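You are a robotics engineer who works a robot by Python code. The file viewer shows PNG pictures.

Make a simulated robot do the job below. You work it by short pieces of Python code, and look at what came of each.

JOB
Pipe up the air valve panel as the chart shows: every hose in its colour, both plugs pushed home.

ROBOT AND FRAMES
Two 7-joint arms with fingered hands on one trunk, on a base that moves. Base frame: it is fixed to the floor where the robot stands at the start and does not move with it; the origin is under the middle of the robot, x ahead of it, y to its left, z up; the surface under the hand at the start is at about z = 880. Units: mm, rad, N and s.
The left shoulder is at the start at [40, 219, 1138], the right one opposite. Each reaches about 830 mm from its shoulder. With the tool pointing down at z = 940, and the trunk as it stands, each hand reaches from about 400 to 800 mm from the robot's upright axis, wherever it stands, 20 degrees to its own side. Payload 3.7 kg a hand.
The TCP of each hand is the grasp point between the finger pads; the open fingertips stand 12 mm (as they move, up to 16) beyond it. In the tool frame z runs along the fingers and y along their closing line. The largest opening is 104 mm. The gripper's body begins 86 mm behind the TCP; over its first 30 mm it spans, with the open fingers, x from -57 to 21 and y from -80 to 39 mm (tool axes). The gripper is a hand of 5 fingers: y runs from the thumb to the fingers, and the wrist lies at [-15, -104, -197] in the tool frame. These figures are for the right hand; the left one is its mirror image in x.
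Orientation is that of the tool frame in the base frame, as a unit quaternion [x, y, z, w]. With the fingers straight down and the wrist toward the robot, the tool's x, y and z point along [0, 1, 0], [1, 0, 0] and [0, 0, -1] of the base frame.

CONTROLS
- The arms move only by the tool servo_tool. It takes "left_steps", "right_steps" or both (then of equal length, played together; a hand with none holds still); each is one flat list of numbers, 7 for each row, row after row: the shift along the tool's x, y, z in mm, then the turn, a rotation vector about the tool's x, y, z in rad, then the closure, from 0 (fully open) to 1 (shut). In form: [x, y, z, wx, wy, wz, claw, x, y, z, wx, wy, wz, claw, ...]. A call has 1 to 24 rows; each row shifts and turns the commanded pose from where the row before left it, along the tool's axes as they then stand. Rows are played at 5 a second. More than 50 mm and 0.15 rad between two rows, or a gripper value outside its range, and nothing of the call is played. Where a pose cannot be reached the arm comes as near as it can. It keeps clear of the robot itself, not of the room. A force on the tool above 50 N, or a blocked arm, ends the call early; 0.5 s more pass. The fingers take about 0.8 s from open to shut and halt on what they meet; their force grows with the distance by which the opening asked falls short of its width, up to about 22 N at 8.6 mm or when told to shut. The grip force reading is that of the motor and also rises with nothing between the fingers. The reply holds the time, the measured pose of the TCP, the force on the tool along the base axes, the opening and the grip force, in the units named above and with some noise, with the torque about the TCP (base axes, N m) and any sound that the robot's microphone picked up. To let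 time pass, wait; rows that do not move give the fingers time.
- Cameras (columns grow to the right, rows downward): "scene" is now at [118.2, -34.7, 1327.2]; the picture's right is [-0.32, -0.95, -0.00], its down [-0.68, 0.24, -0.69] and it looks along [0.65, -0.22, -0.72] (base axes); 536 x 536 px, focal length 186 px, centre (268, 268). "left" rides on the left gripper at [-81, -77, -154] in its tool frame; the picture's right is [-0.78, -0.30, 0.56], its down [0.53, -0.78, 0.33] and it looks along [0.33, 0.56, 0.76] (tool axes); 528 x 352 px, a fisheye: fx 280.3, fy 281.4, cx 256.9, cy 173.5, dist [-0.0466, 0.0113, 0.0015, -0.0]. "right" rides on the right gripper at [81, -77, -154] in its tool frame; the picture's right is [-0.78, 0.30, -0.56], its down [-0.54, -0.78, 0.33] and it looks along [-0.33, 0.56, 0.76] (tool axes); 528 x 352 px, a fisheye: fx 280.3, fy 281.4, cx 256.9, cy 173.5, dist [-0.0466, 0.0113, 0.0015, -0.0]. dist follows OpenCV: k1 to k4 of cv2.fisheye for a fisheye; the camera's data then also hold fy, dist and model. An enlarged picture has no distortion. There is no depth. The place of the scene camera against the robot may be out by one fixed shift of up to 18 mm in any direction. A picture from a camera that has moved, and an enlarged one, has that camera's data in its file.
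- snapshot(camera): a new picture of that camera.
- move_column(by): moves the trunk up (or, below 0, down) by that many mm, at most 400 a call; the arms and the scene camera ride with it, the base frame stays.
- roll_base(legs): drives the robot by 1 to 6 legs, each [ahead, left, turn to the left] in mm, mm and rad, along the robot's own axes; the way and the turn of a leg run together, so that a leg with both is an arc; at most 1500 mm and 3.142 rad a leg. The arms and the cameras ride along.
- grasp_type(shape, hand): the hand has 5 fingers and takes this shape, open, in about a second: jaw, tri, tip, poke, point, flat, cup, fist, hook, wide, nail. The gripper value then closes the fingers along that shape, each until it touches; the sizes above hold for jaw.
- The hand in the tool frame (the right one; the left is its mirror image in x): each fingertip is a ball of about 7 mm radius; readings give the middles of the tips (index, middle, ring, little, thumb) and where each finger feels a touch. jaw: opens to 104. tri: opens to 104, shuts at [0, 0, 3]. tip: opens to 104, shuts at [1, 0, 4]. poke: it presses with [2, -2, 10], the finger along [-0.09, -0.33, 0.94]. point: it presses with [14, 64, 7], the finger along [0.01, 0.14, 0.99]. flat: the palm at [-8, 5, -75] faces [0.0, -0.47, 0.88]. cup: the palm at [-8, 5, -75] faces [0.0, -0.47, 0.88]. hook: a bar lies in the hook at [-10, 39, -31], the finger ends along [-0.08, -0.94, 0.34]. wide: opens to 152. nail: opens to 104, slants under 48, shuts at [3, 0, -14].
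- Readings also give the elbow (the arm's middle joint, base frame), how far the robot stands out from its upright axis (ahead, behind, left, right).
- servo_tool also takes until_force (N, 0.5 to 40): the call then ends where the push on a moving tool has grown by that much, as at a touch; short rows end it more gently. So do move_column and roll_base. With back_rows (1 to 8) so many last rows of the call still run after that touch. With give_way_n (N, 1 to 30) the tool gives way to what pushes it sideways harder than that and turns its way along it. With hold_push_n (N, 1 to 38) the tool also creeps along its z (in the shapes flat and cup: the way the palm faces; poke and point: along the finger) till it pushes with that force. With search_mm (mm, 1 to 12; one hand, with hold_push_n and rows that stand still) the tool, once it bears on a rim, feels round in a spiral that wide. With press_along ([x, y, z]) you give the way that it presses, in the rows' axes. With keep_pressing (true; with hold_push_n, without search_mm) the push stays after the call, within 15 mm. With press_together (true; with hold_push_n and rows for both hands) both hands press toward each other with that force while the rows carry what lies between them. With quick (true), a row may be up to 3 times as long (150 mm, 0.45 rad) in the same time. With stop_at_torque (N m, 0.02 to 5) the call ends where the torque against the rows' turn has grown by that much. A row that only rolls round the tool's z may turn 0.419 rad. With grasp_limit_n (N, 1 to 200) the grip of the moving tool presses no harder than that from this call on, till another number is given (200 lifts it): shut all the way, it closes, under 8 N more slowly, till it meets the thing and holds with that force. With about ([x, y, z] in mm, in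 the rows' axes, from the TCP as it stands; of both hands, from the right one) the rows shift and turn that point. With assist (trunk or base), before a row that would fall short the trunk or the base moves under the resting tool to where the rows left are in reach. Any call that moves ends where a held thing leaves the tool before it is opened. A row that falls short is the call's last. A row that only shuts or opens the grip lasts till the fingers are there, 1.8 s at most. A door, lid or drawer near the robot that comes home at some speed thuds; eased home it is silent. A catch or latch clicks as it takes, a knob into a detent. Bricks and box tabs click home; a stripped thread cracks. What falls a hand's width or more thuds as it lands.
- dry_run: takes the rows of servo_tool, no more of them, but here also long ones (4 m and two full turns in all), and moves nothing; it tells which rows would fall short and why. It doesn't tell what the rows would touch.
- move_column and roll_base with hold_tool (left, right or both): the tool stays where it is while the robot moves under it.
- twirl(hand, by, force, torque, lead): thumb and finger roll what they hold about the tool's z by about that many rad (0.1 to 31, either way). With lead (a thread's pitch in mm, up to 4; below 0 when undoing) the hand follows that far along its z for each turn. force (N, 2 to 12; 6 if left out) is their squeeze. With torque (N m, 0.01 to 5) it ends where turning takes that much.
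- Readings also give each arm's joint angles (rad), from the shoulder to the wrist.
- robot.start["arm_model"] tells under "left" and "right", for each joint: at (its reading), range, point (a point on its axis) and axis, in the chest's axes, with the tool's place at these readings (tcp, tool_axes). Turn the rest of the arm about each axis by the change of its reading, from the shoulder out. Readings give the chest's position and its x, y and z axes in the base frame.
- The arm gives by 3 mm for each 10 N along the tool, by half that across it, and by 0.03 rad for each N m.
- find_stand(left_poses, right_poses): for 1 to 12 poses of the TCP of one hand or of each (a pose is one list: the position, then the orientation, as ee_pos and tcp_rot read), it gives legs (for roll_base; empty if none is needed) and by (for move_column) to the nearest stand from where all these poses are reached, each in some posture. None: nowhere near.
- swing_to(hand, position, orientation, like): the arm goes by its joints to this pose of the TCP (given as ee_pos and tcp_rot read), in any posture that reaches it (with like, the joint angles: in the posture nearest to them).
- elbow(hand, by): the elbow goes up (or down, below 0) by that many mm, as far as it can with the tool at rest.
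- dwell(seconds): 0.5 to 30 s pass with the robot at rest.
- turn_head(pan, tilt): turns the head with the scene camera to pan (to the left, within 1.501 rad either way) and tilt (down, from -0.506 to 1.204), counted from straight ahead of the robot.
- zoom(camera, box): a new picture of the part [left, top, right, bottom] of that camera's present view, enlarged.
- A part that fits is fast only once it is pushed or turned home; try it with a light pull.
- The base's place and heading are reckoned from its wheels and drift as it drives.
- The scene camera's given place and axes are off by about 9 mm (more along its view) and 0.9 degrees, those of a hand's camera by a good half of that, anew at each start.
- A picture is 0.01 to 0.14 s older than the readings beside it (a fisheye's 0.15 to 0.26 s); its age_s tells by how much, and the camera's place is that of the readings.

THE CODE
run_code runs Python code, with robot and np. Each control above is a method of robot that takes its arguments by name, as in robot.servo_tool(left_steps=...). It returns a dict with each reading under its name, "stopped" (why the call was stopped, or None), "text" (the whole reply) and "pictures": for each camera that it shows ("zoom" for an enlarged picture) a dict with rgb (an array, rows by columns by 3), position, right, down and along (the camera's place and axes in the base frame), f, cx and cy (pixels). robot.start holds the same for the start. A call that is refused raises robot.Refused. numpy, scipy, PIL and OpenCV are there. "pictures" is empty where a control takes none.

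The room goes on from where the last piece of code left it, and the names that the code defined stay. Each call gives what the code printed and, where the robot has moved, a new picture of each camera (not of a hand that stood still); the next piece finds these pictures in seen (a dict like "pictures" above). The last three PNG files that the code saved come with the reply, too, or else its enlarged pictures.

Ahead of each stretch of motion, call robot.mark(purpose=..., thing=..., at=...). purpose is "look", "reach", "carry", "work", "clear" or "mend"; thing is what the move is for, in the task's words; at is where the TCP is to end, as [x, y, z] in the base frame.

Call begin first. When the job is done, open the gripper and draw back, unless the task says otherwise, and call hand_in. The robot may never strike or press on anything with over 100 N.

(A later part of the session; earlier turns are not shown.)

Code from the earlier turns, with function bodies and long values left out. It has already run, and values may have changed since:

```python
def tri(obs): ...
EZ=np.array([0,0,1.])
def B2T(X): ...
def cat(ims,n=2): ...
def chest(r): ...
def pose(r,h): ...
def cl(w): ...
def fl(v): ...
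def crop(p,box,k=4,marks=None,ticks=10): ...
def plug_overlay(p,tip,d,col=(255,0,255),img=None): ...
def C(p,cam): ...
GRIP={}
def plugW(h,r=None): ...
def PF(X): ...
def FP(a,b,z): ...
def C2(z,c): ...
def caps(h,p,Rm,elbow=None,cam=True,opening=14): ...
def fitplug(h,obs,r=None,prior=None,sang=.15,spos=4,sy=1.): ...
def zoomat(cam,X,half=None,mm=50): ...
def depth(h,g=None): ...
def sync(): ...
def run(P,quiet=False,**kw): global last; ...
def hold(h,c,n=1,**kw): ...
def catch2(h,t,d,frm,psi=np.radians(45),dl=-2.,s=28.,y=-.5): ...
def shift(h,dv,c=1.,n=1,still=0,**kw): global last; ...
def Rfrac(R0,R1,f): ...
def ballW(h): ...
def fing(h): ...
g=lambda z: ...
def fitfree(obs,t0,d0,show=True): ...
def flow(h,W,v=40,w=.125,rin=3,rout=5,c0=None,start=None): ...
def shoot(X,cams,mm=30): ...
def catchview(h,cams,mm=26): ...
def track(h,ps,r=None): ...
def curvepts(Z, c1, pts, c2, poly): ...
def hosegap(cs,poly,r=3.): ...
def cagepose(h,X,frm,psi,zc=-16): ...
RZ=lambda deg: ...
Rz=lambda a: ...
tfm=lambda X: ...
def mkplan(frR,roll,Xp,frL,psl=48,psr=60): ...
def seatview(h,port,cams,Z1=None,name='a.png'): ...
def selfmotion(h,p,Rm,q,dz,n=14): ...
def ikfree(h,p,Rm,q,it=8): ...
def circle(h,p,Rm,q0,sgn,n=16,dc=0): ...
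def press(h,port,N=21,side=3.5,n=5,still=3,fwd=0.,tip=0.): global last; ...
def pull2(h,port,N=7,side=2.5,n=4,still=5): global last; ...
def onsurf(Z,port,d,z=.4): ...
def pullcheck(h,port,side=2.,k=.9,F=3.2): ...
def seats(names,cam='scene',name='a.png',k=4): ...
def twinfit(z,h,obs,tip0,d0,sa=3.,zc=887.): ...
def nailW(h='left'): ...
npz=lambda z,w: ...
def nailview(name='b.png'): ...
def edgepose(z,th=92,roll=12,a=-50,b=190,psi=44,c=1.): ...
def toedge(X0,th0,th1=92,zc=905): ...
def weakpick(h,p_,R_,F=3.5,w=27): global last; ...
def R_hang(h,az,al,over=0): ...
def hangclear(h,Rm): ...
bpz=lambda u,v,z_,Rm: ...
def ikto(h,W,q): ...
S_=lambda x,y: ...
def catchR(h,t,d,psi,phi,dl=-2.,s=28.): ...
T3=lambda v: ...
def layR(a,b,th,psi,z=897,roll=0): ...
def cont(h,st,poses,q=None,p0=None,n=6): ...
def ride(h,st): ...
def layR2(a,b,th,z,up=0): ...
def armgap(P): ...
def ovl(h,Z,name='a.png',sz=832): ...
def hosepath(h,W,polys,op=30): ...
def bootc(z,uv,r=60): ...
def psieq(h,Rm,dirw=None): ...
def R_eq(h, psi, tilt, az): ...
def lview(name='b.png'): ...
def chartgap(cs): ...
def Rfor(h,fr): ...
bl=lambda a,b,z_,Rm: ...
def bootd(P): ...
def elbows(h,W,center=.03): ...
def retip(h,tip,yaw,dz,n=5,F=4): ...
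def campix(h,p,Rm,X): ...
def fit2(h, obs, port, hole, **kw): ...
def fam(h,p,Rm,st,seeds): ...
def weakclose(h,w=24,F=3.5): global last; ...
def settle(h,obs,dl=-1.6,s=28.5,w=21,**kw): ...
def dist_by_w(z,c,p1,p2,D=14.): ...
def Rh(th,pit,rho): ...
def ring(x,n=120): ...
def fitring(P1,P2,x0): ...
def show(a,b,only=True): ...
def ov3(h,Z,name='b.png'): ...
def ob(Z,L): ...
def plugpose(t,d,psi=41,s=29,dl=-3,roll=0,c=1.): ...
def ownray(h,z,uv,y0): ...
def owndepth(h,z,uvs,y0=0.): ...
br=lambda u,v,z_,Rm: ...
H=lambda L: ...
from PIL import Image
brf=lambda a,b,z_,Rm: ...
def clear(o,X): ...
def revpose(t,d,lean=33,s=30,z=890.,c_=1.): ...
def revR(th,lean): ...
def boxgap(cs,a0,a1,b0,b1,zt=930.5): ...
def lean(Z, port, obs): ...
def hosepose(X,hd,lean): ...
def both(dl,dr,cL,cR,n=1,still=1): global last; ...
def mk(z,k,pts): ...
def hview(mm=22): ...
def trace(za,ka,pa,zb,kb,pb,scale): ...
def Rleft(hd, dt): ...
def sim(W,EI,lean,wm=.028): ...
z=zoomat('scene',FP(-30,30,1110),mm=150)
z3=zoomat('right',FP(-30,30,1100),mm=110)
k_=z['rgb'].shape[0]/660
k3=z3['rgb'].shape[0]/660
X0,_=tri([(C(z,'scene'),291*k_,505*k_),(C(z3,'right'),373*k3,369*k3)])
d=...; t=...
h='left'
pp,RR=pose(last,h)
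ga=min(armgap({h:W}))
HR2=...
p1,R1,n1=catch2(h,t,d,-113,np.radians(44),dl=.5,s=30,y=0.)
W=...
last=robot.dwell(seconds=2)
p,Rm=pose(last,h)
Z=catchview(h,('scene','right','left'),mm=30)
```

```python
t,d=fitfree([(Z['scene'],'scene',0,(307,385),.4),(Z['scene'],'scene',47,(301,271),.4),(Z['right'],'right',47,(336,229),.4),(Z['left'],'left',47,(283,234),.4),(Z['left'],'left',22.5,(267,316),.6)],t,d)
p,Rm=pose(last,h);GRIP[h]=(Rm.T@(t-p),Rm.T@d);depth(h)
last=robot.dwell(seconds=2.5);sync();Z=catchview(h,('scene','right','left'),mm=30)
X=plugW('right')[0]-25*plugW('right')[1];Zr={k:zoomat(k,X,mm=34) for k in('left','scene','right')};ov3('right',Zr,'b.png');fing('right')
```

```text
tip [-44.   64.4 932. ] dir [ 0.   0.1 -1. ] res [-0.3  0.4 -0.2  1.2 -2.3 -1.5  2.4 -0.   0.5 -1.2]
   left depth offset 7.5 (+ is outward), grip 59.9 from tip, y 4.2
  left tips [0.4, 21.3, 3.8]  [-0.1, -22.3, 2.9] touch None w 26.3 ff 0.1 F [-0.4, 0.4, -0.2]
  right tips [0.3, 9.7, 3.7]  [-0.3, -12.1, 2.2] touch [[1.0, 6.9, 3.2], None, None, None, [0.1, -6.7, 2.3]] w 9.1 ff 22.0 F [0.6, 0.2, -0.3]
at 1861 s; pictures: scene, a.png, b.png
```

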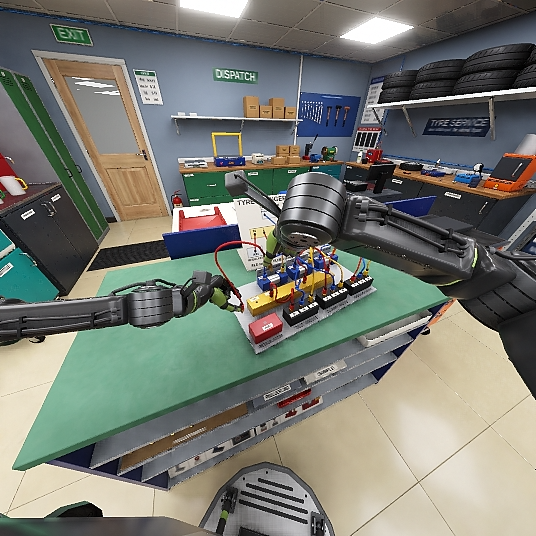

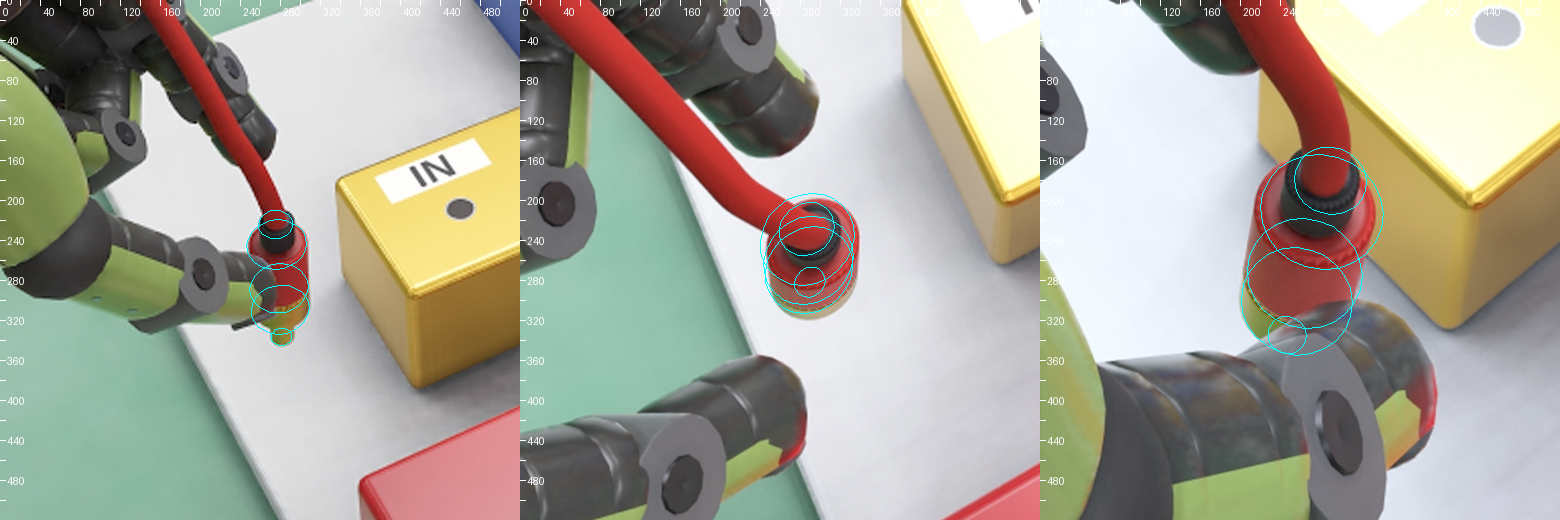

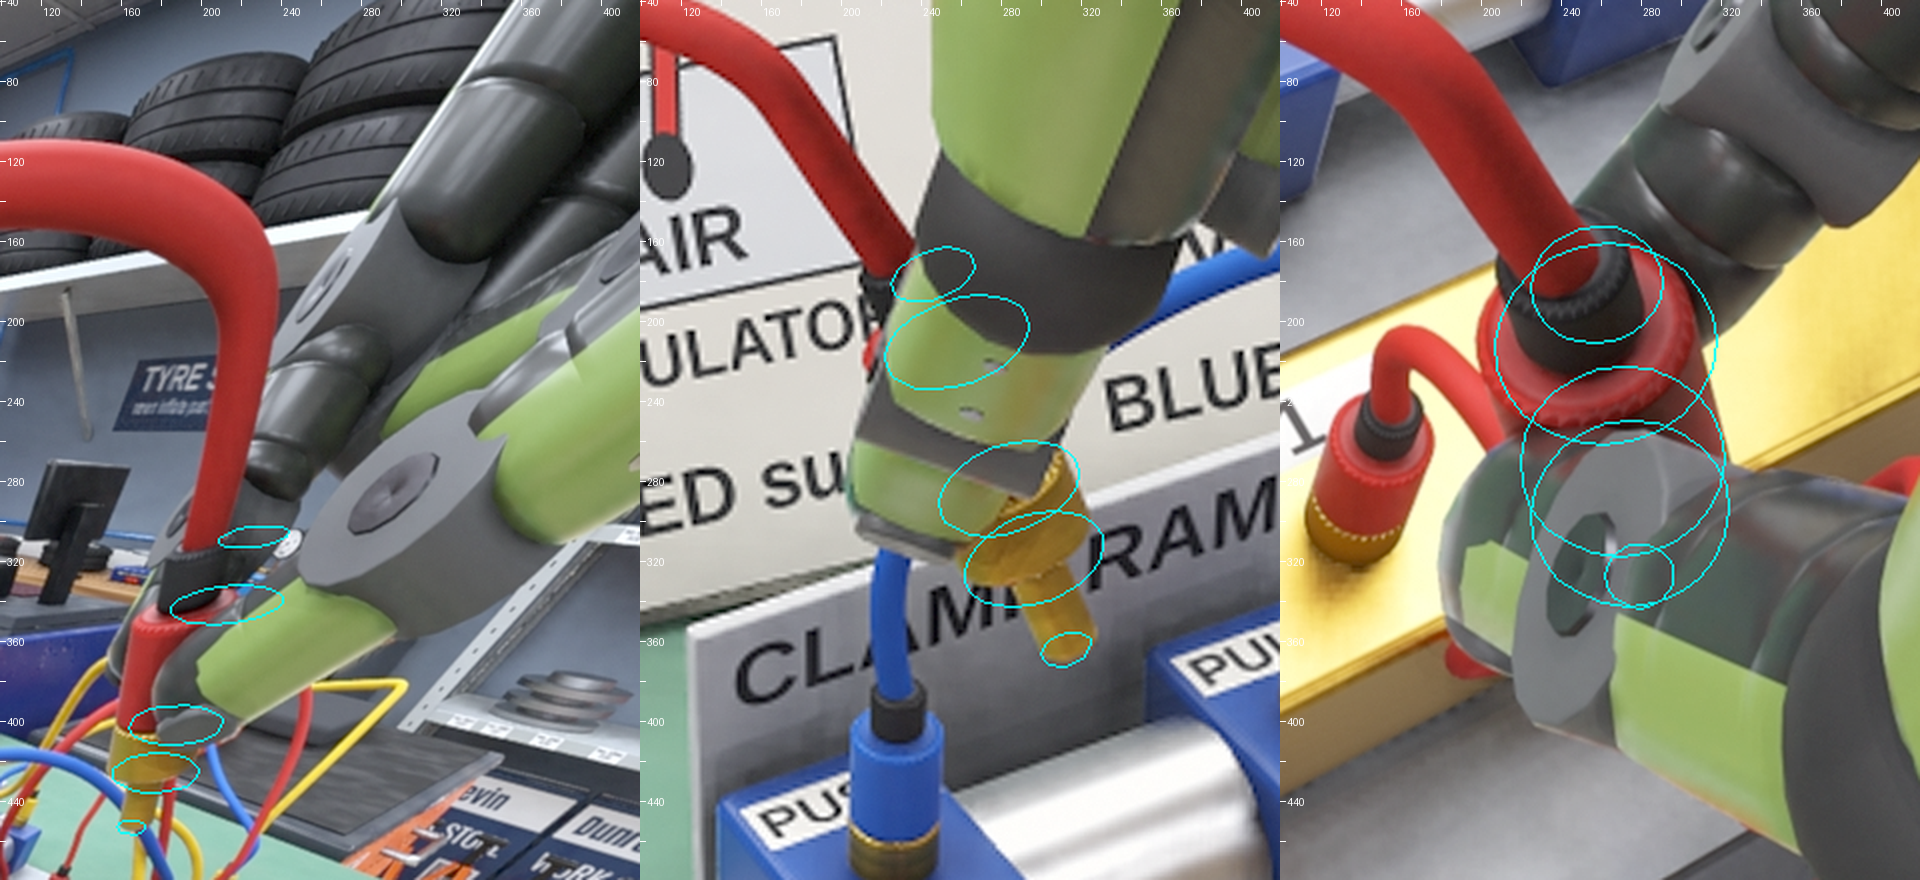

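```python
p1,R1,n1=catch2(h,t,d,-113,np.radians(44),dl=.2,s=30.5,y=.5)
W=flow(h,[(p1-3*n1+8*EZ,R1,cl(26)),(p1,R1,cl(22))],v=9,w=.07,rin=1,rout=3);track(h,W)
robot.mark(purpose='reach',thing='hanging plug of the red hose, for manifold IN',at=fl(p1))
run({h:W+[W[-1]]*3});p,Rm=pose(last,h);GRIP[h]=(Rm.T@(t-p),Rm.T@d);depth(h)
def cv3(h,mm=26):
    tw,dw_=plugW(h);Z=shoot(tw-26*dw_,('scene','right','left'),mm)
    cat([crop(g(dict(z,rgb=np.array(plug_overlay(C2(z,k) if k==h else C(z,k),tw,dw_,col=(0,255,255))))),(100,60,420,460),2,ticks=20) for k,z in Z.items()],3).save('a.png');fing(h);return Z
Z=cv3(h)
```

```text
track left end [ 1.22  1.24 -1.57  2.29  0.32 -0.76  2.09] min margin 0.18 maxerr 0.0 elbow over table z 1145
   left err [ 1.4 -0.6 -0.6] rot 0.006
   left depth offset -1.3 (+ is outward), grip 29.9 from tip, y 0.6
  left tips [0.7, 18.2, 3.5]  [-0.6, -20.1, 3.3] touch None w 24.0 ff 0.1 F [-0.1, 0.4, -0.6]
at 1863 s; pictures: scene, left, a.png
```

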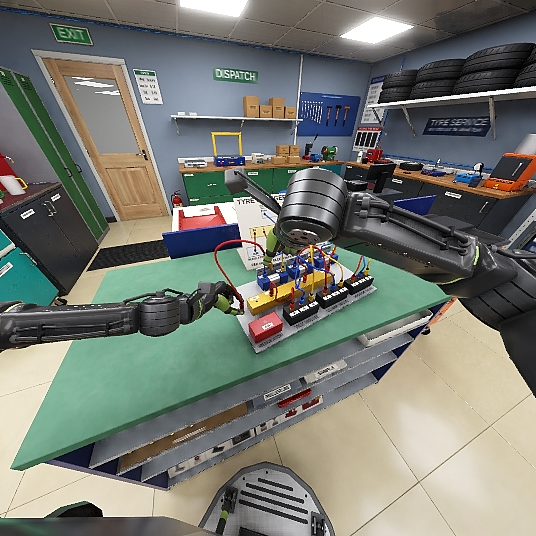

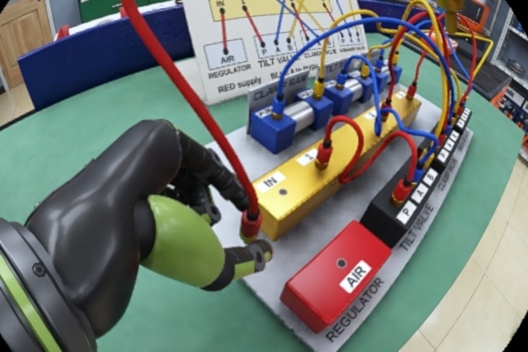

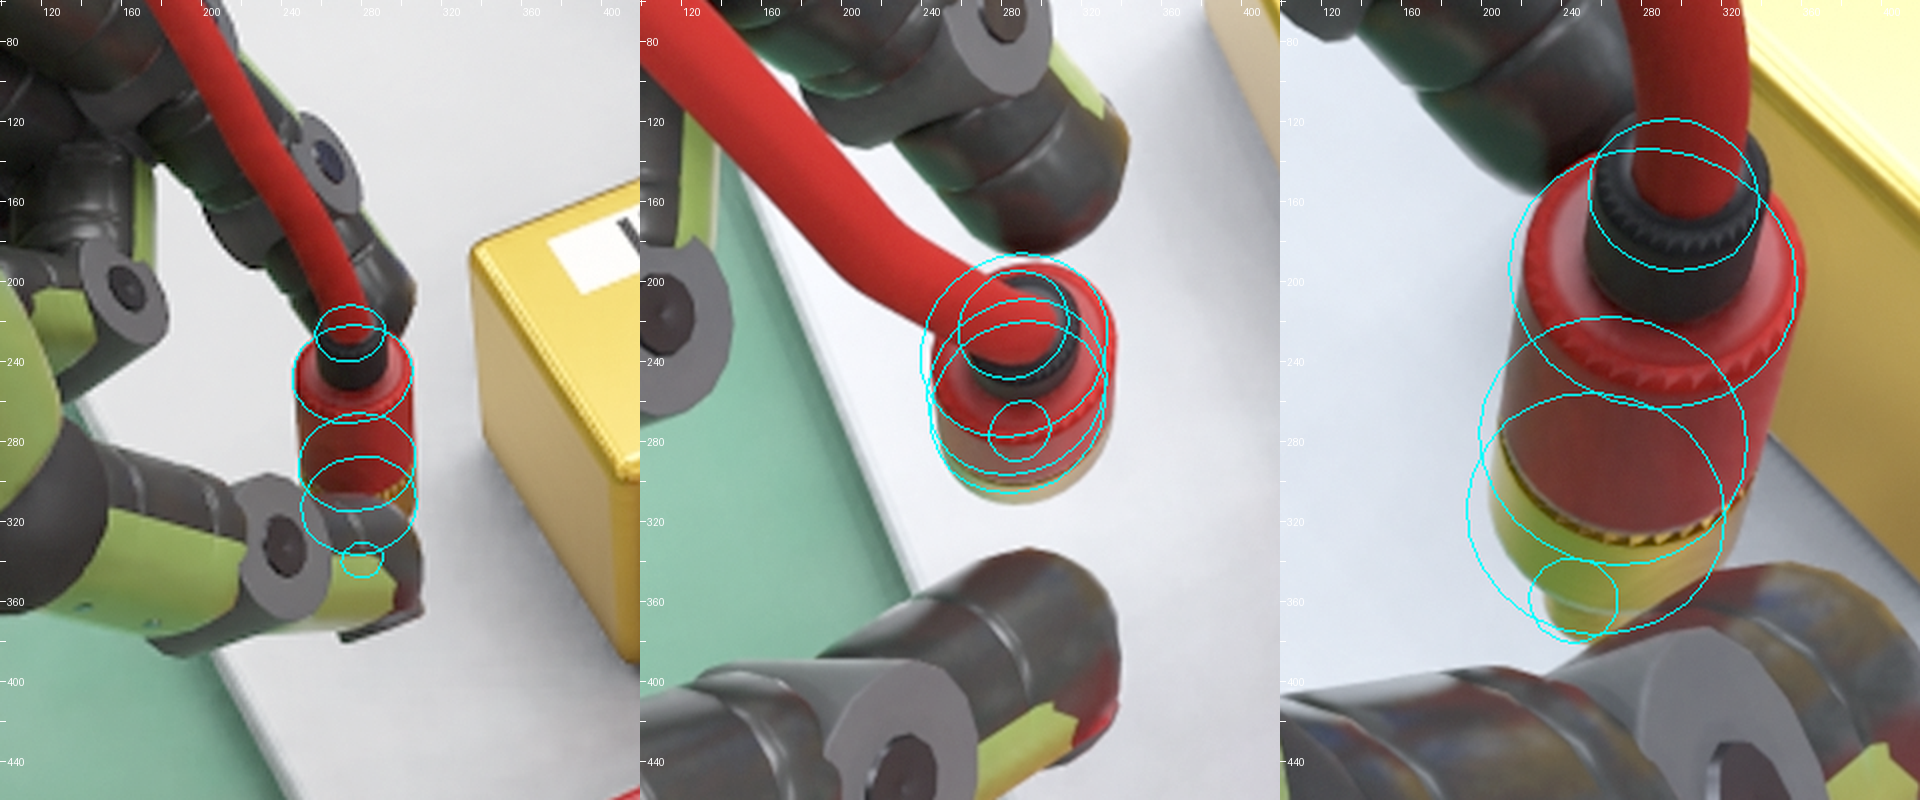

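```python
RR=pose(last,h)[1];shift(h,1.4*RR[:,1],c=cl(18),n=1,still=2);hold(h,1.,n=2,grasp_limit_n=200);Z=cv3(h)
```

```text
left tips [-1.3, 11.1, 4.0]  [1.0, -9.4, 1.9] touch [[-1.1, 7.9, 3.9], None, None, None, [-0.4, -5.8, 2.4]] w 8.4 ff 13.7 F [-0.5, -0.7, -0.9]
at 1868 s; pictures: scene, left, a.png
```

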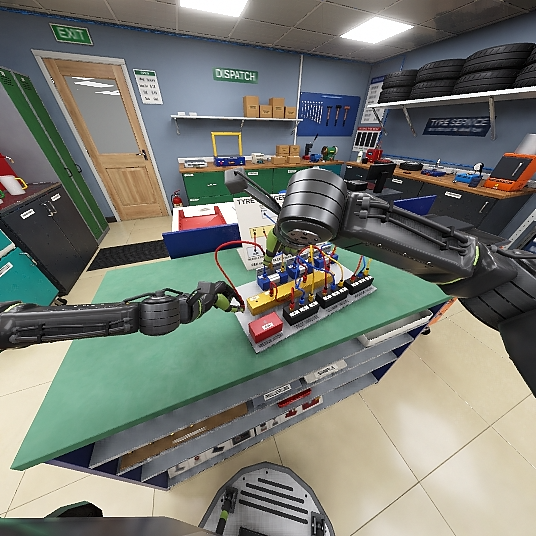

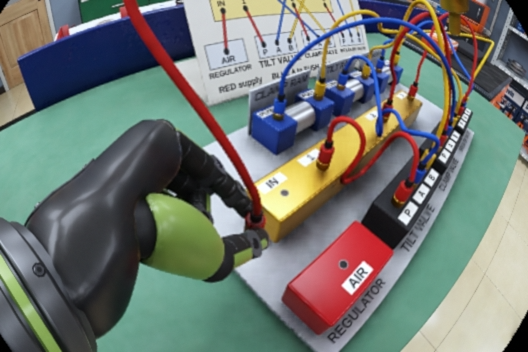

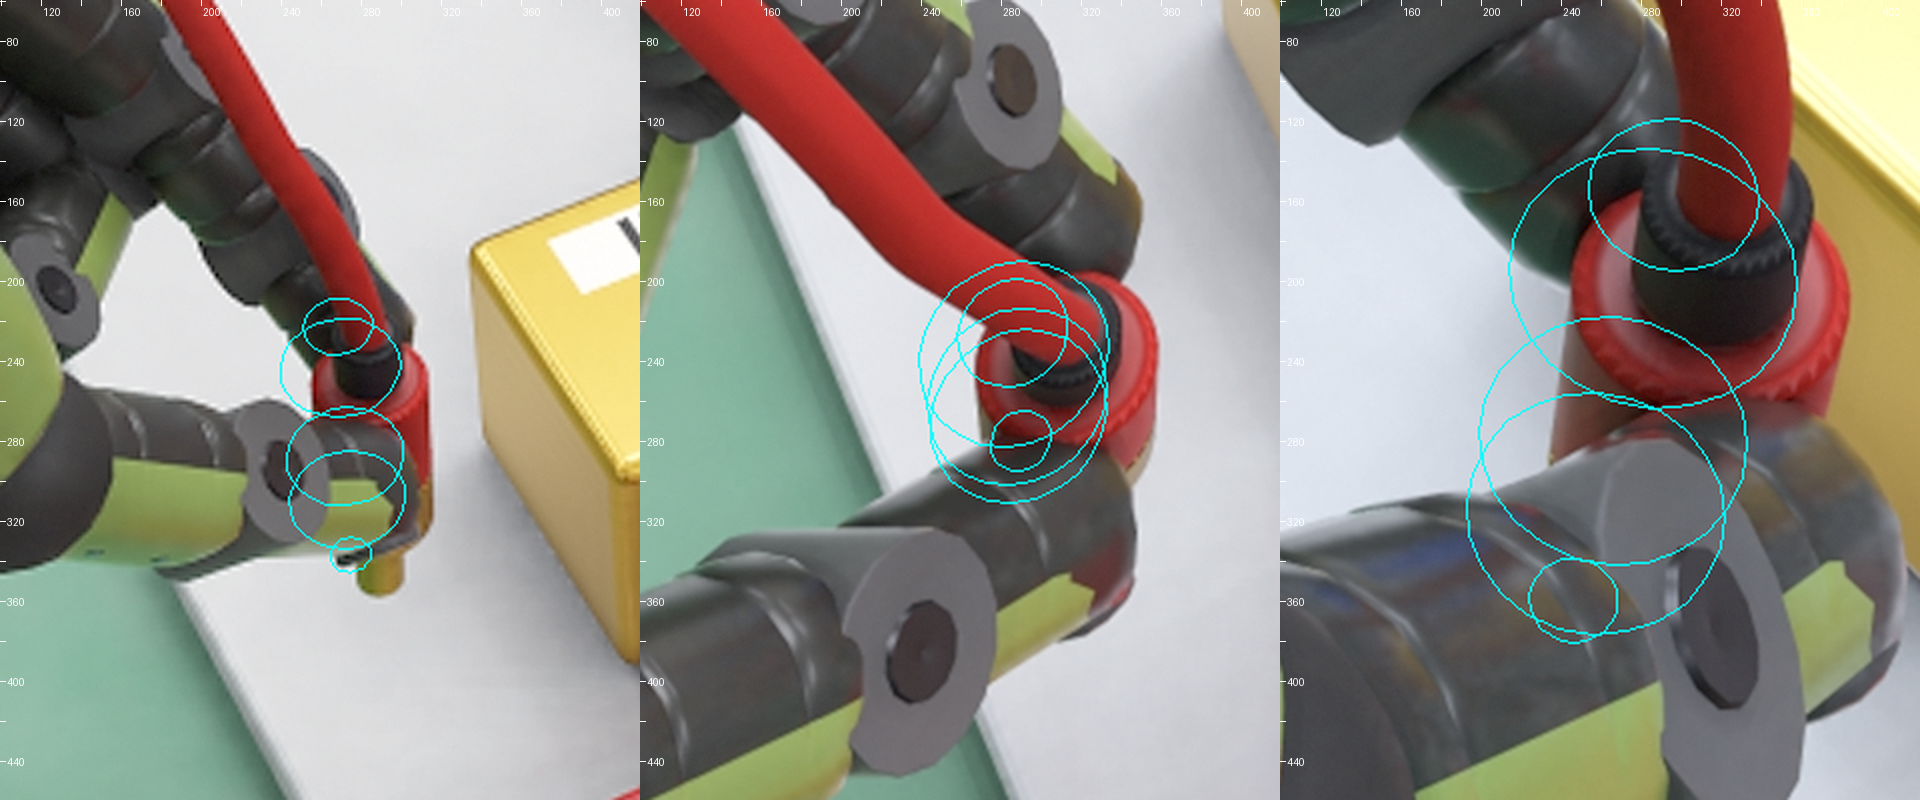

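```python
robot.mark(purpose='mend',thing='hanging red plug: take it deeper in the tips',at=fl(pose(last,h)[0]))
RR=pose(last,h)[1];n_=depth(h)[3];shift(h,RR@(1.3*n_)-1.*EZ,c=cl(19),n=2,still=2);last=robot.dwell(seconds=2);sync();Za=cv3(h);last=robot.dwell(seconds=.5);sync();Z=cv3(h);print(bootc(Za['left'],(305,170),70),bootc(Z['left'],(305,170),70))
```

```text
left depth offset -1.3 (+ is outward), grip 29.9 from tip, y 0.6
  left tips [0.0, 17.1, 3.8]  [0.5, -18.0, 3.2] touch None w 19.4 ff 0.1 F [0.6, -0.3, -0.9]
  left tips [0.0, 17.1, 3.8]  [0.5, -18.0, 3.2] touch None w 19.4 ff 0.0 F [-0.2, -0.2, 0.4]
[295.9 178.3] [294.  177.5]
at 1874 s; pictures: scene, left, a.png
```

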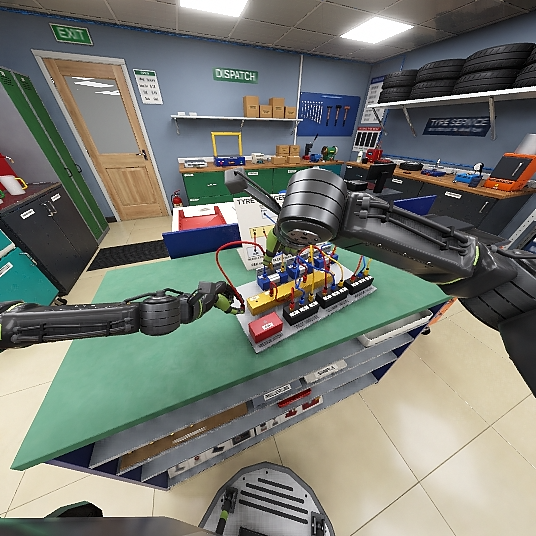

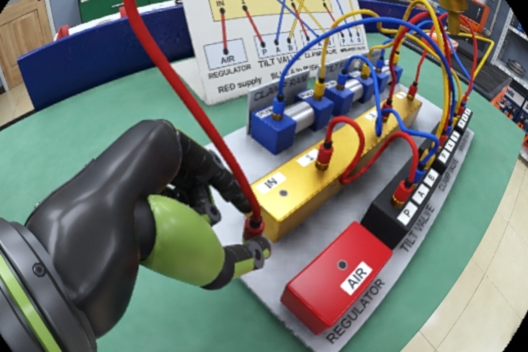

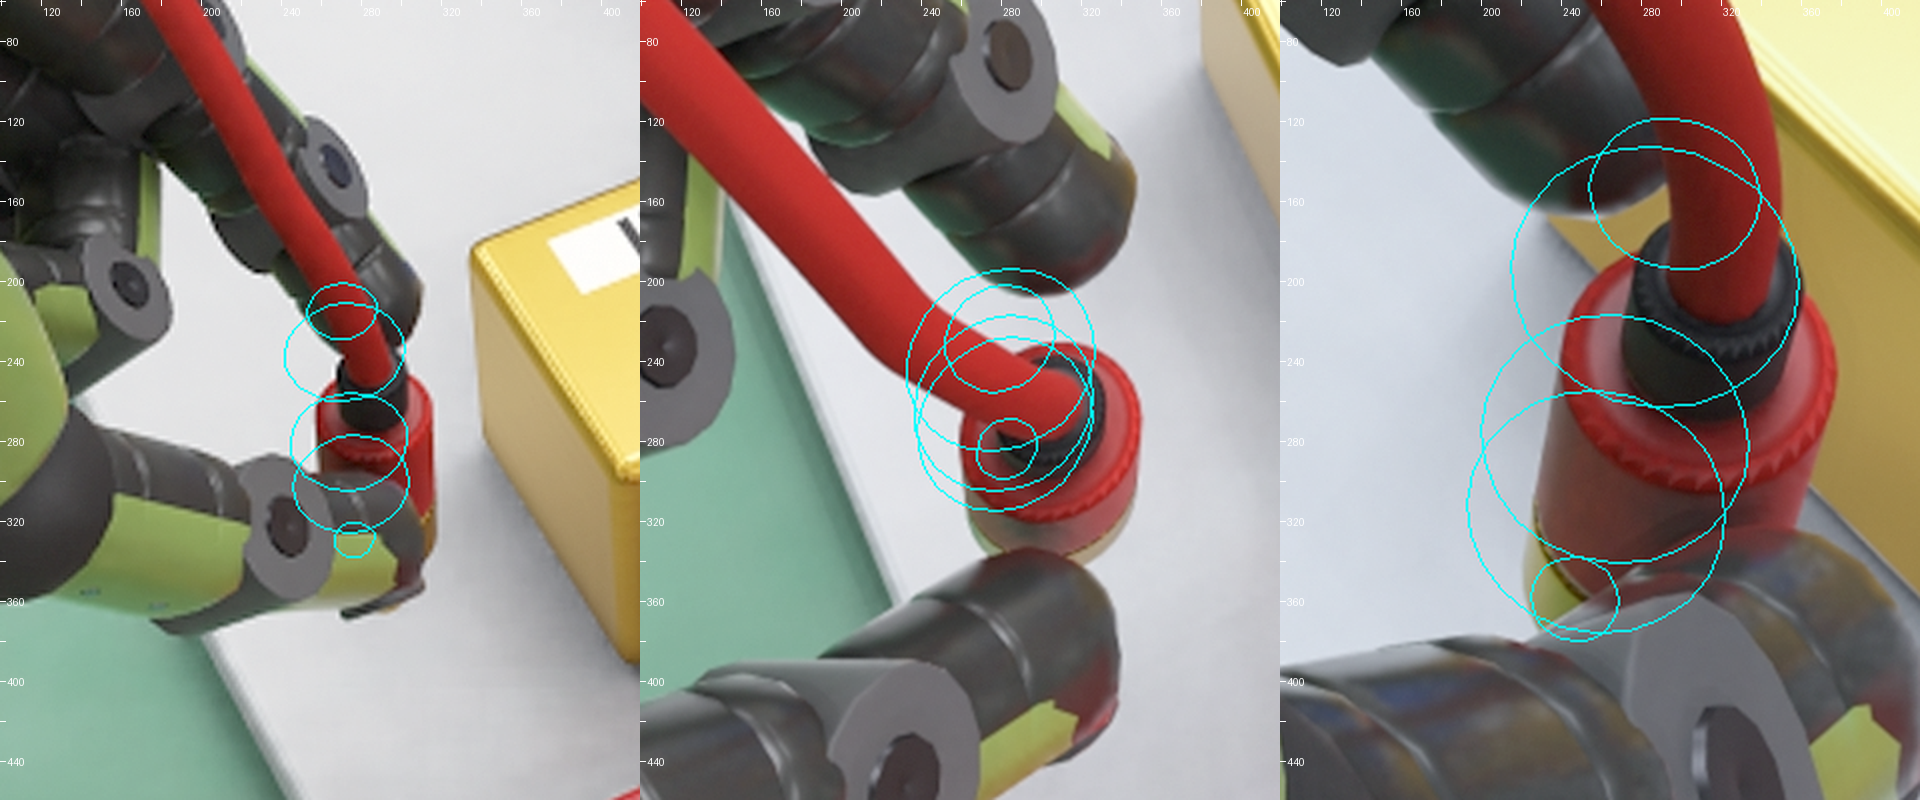

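```python
fitplug(h,[(Z['left'],'left',47,(318,203)),(Z['left'],'left',40,(309,243)),(Z['left'],'left',22.5,(286,322)),(Z['scene'],'scene',47,(285,253)),(Z['scene'],'scene',40,(287,267)),(Z['right'],'right',40,(305,276))],spos=6,sy=6,sang=.1);dl_,s_,y_,n_=depth(h);owndepth(h,Z['left'],[(318,203),(309,243)],y0=y_)
```

```text
left tip [24.9 -1.3 32.2] centre [ 3.9 -2.7 10.8] y0 -0.4 psi 44.5 side 2.7 res/sigma [ 1.1  2.   0.9  1.3  0.7  0.3  0.4 -0.9 -0.2 -0.  -1.2 -1.2]
   left depth offset 1.7 (+ is outward), grip 38.1 from tip, y -3.1
[-0.3, 0.0] [array([-10.3,  -3.1,  -6.5]), array([-4.6, -3.1, -0.3])]
at 1874 s; pictures: none, as the robot has not moved
```

```python
tw,dw_=plugW(h);pp,RR=pose(last,h)
shift(h,RR@(2.2*n_+6.5*GRIP[h][1]+np.array([0,-2.2,0])),c=cl(19),n=2,still=2);pp,RR=pose(last,h);GRIP[h]=(RR.T@(tw-pp),RR.T@dw_);depth(h);Z=cv3(h)
```

```text
left depth offset -1.1 (+ is outward), grip 30.4 from tip, y 1.6
  left tips [0.0, 17.1, 3.8]  [0.5, -18.0, 3.2] touch None w 19.4 ff 0.0 F [-0.2, 0.6, 0.3]
at 1875 s; pictures: scene, left, a.png
```

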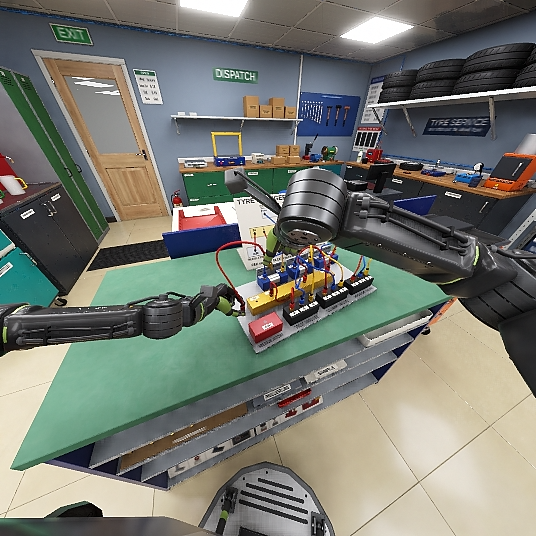

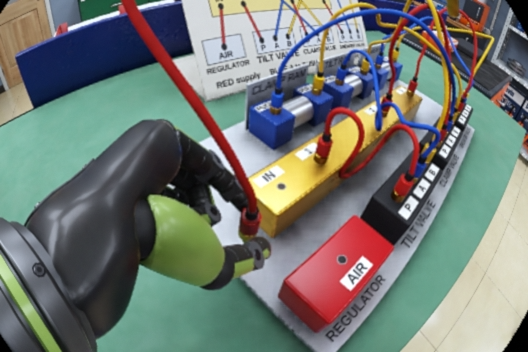

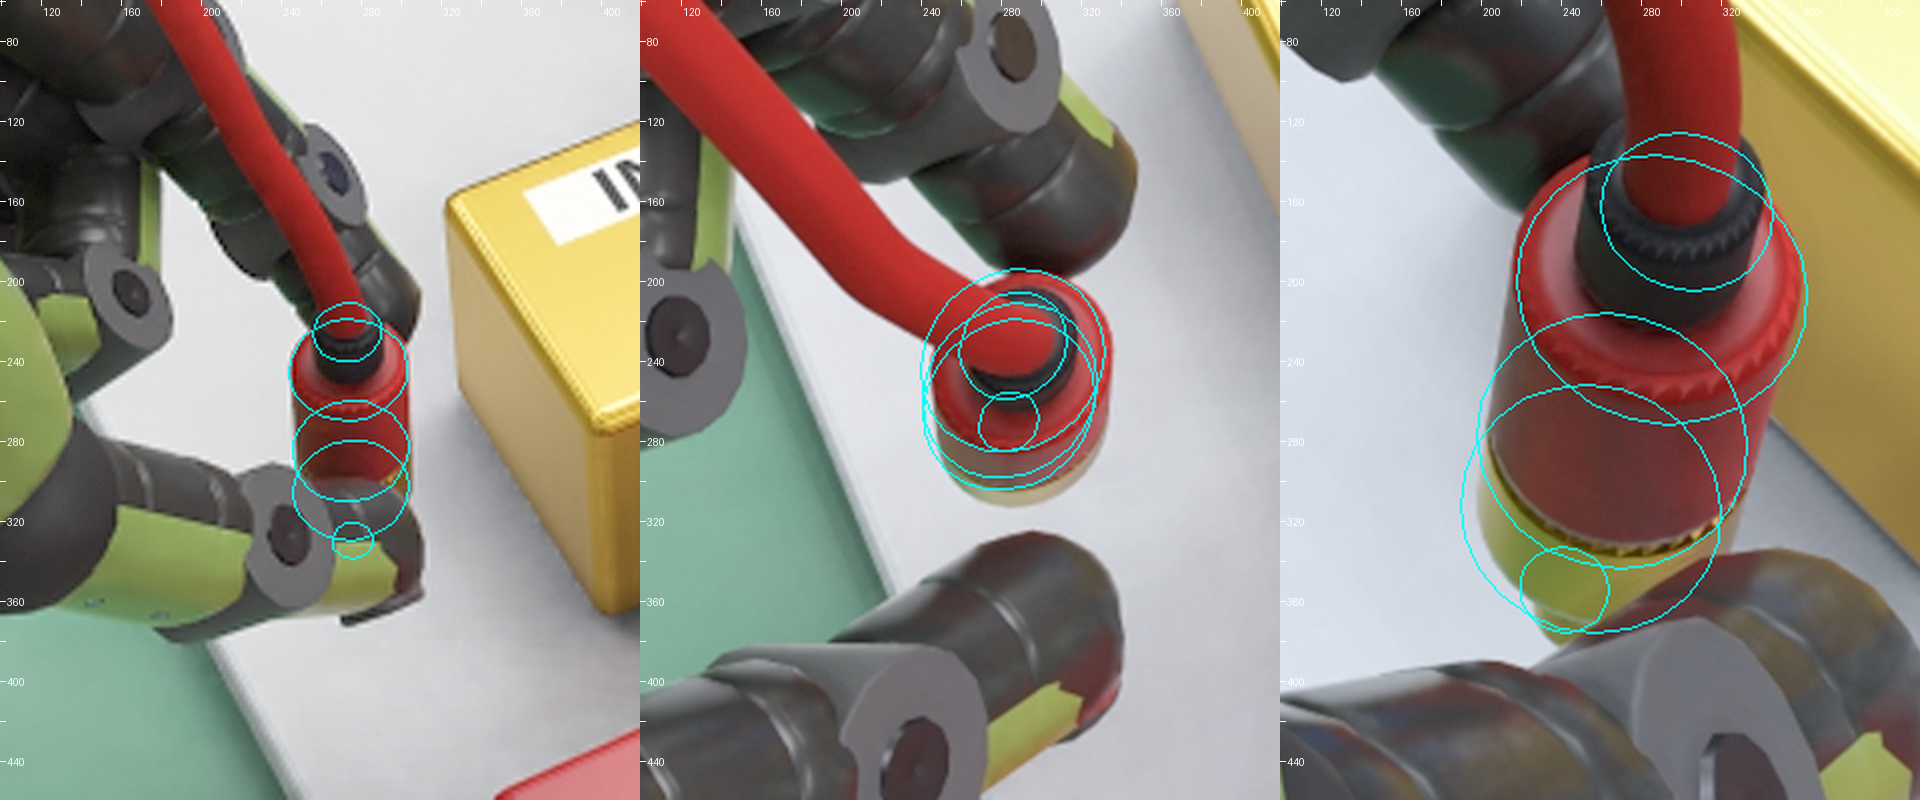

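```python
hold(h,1.,n=2,grasp_limit_n=200);Z=cv3(h)
```

```text
left tips [-2.1, 7.8, 3.1]  [1.1, -12.5, 2.0] touch [[0.9, 5.0, 3.4], None, None, None, [1.1, -8.2, 1.7]] w 7.3 ff 21.7 F [0.2, -0.4, -0.6]
at 1877 s; pictures: scene, left, a.png
```

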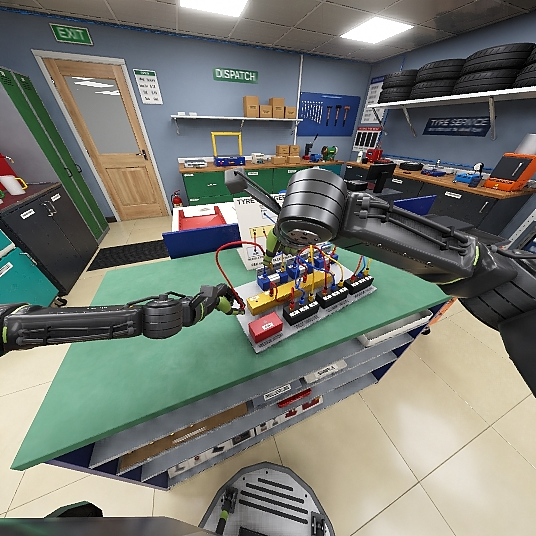

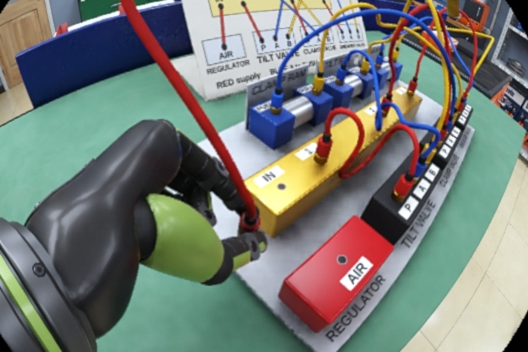

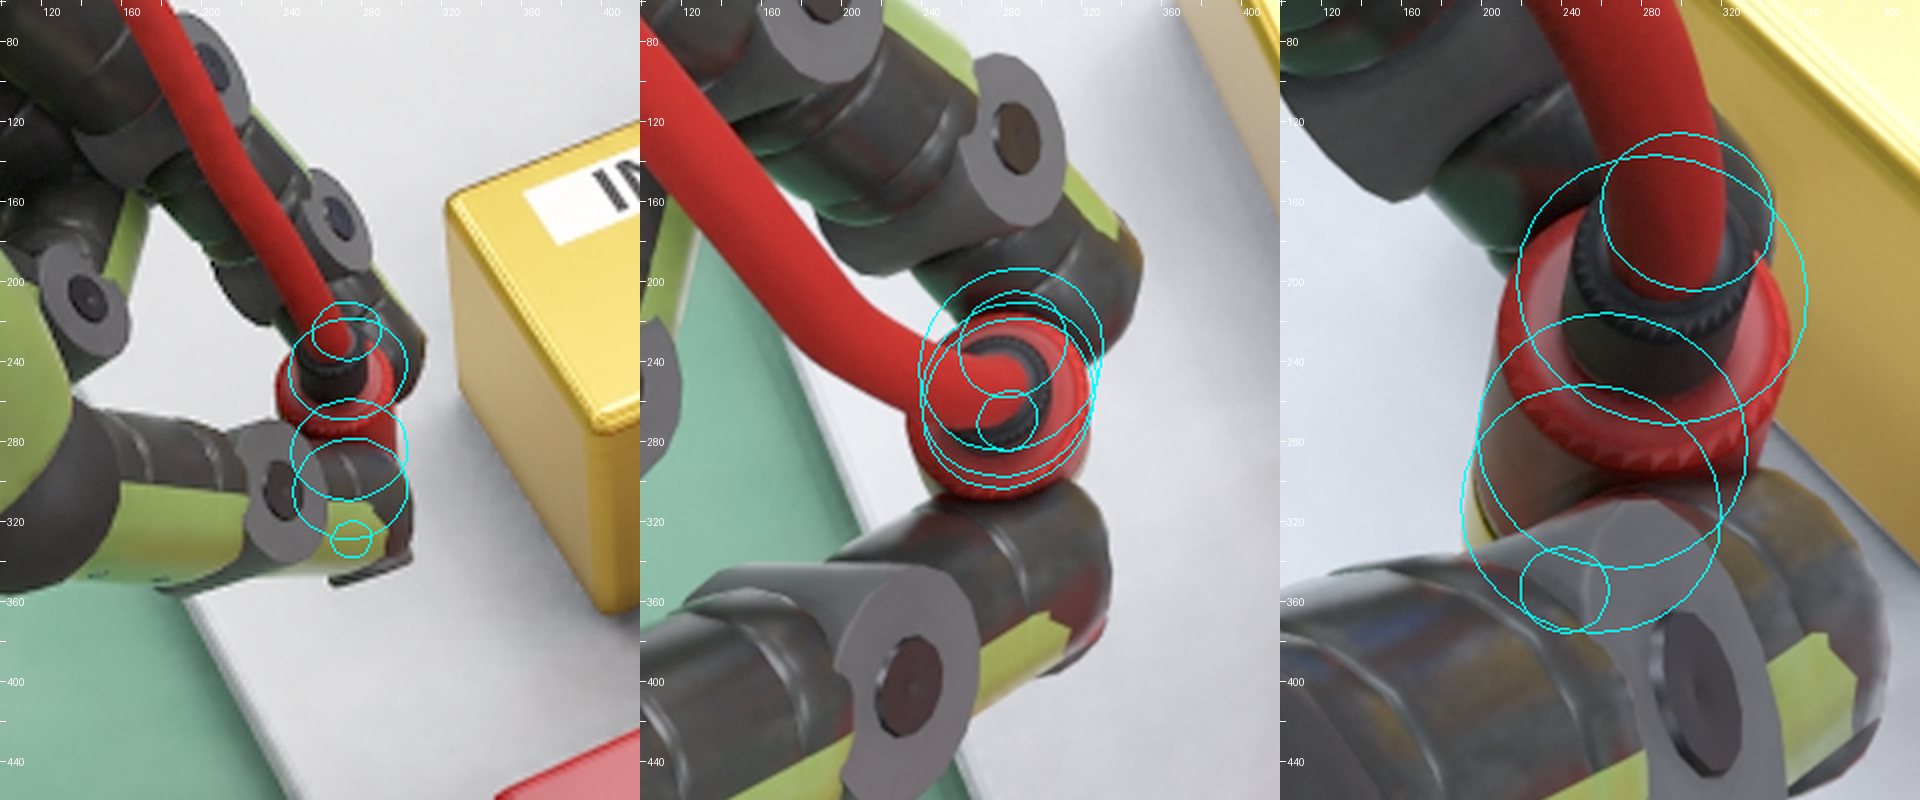

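```python
fitplug(h,[(Z['left'],'left',47,(289,193)),(Z['left'],'left',40,(282,232)),(Z['scene'],'scene',47,(266,235)),(Z['scene'],'scene',40,(267,252)),(Z['right'],'right',40,(278,262)),(Z['right'],'right',47,(276,256))],spos=4,sy=1,sang=.15);dl_,s_,y_,n_=depth(h);owndepth(h,Z['left'],[(289,193),(282,232)],y0=-2.2)
X=ballW(h);za=zoomat('left',X,mm=20);last=robot.dwell(seconds=3);sync();zb=zoomat('left',X,mm=20);fing(h);cat([crop(g(x),(60,40,460,480),2,ticks=20) for x in(za,zb)],2).save('a.png')
```

```text
left tip [20.9 -1.  23.8] centre [ 0.6 -2.   1.7] y0 -2.0 psi 42.6 side 2.0 res/sigma [ 0.8  0.3  0.7 -0.2  0.1  0.2  0.3  0.1 -0.6 -0.3 -0.4 -0.3]
   left depth offset -2.2 (+ is outward), grip 29.2 from tip, y -2.0
[-3.1, -3.0] [array([-10.5,  -2.2, -11.5]), array([-5.4, -2.2, -5.8])]
  left tips [-0.8, 9.3, 4.1]  [0.7, -12.1, 1.6] touch [[0.1, 6.5, 2.6], None, None, None, [1.5, -7.2, 1.3]] w 6.8 ff 22.1 F [0.7, 0.5, -0.2]
at 1880 s; pictures: scene, a.png
```

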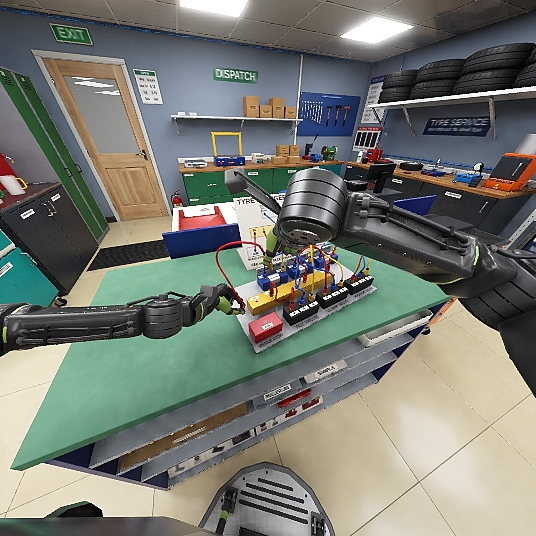

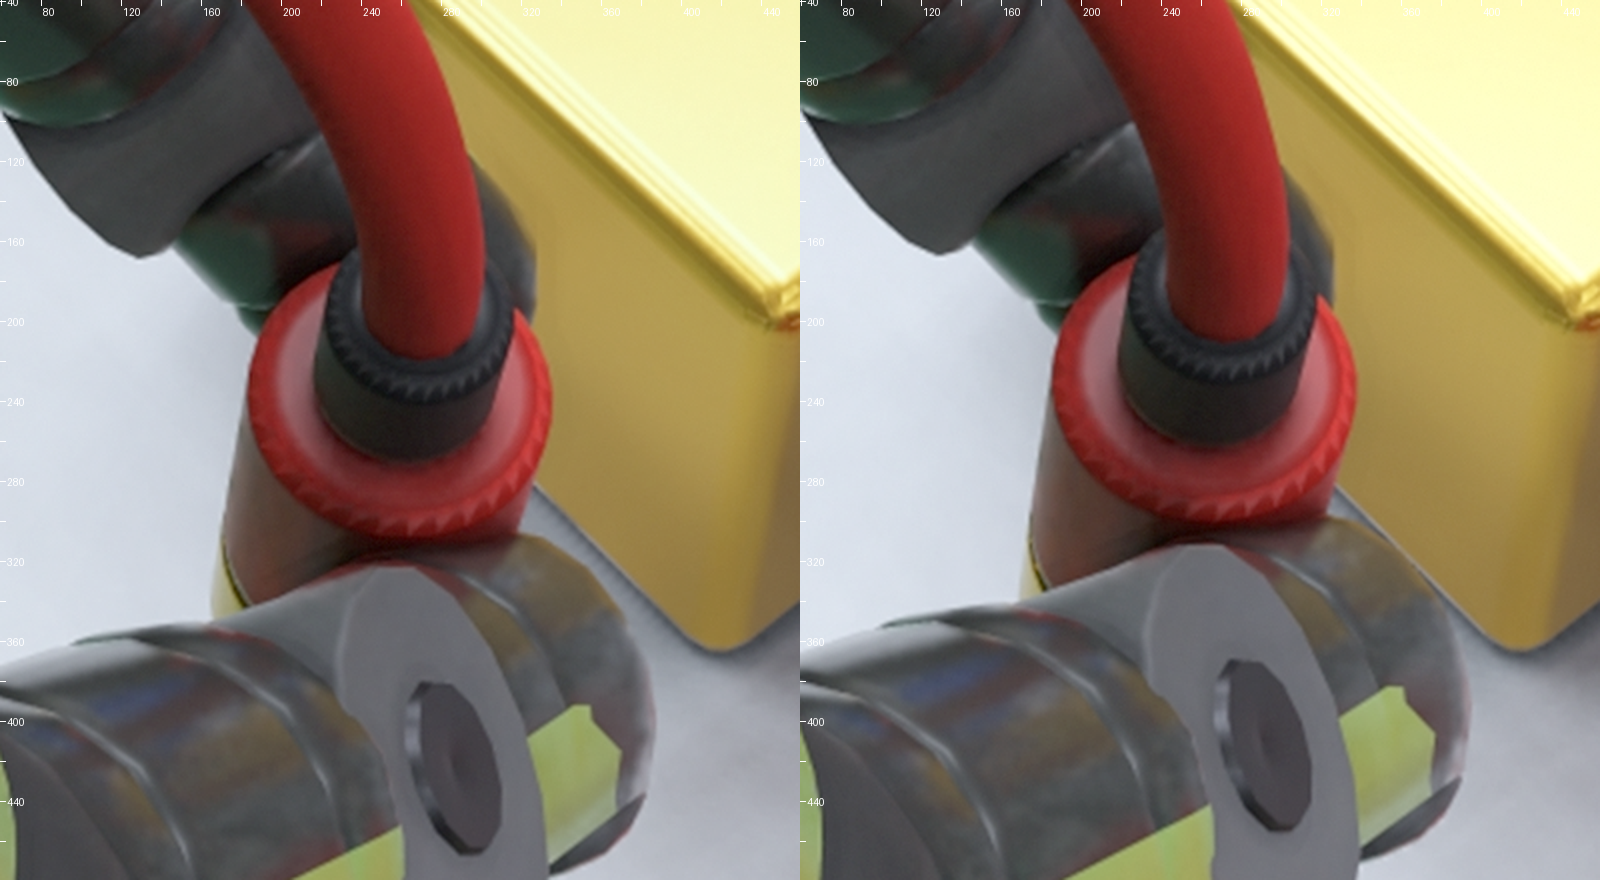

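```python
h='right';X=plugW(h)[0]-25*plugW(h)[1];Zr={k:zoomat(k,X,mm=34) for k in('scene','right')};cat([crop(g(dict(z,rgb=np.array(plug_overlay(C2(z,k),*plugW(h),col=(0,255,255))))),(100,60,420,460),2,ticks=20) for k,z in Zr.items()],2).save('a.png')
z=zoomat('scene',FP(-30,30,1070),mm=160);Image.fromarray(g(z)['rgb']).resize((800,800),Image.LANCZOS).save('b.png');fing(h)
```

```text
right tips [0.3, 9.7, 3.7]  [0.1, -11.4, 2.1] touch [[0.5, 6.9, 2.5], None, None, None, [0.4, -6.6, 2.9]] w 9.0 ff 22.3 F [0.6, 0.6, -0.2]
at 1880 s; pictures: a.png, b.png
```

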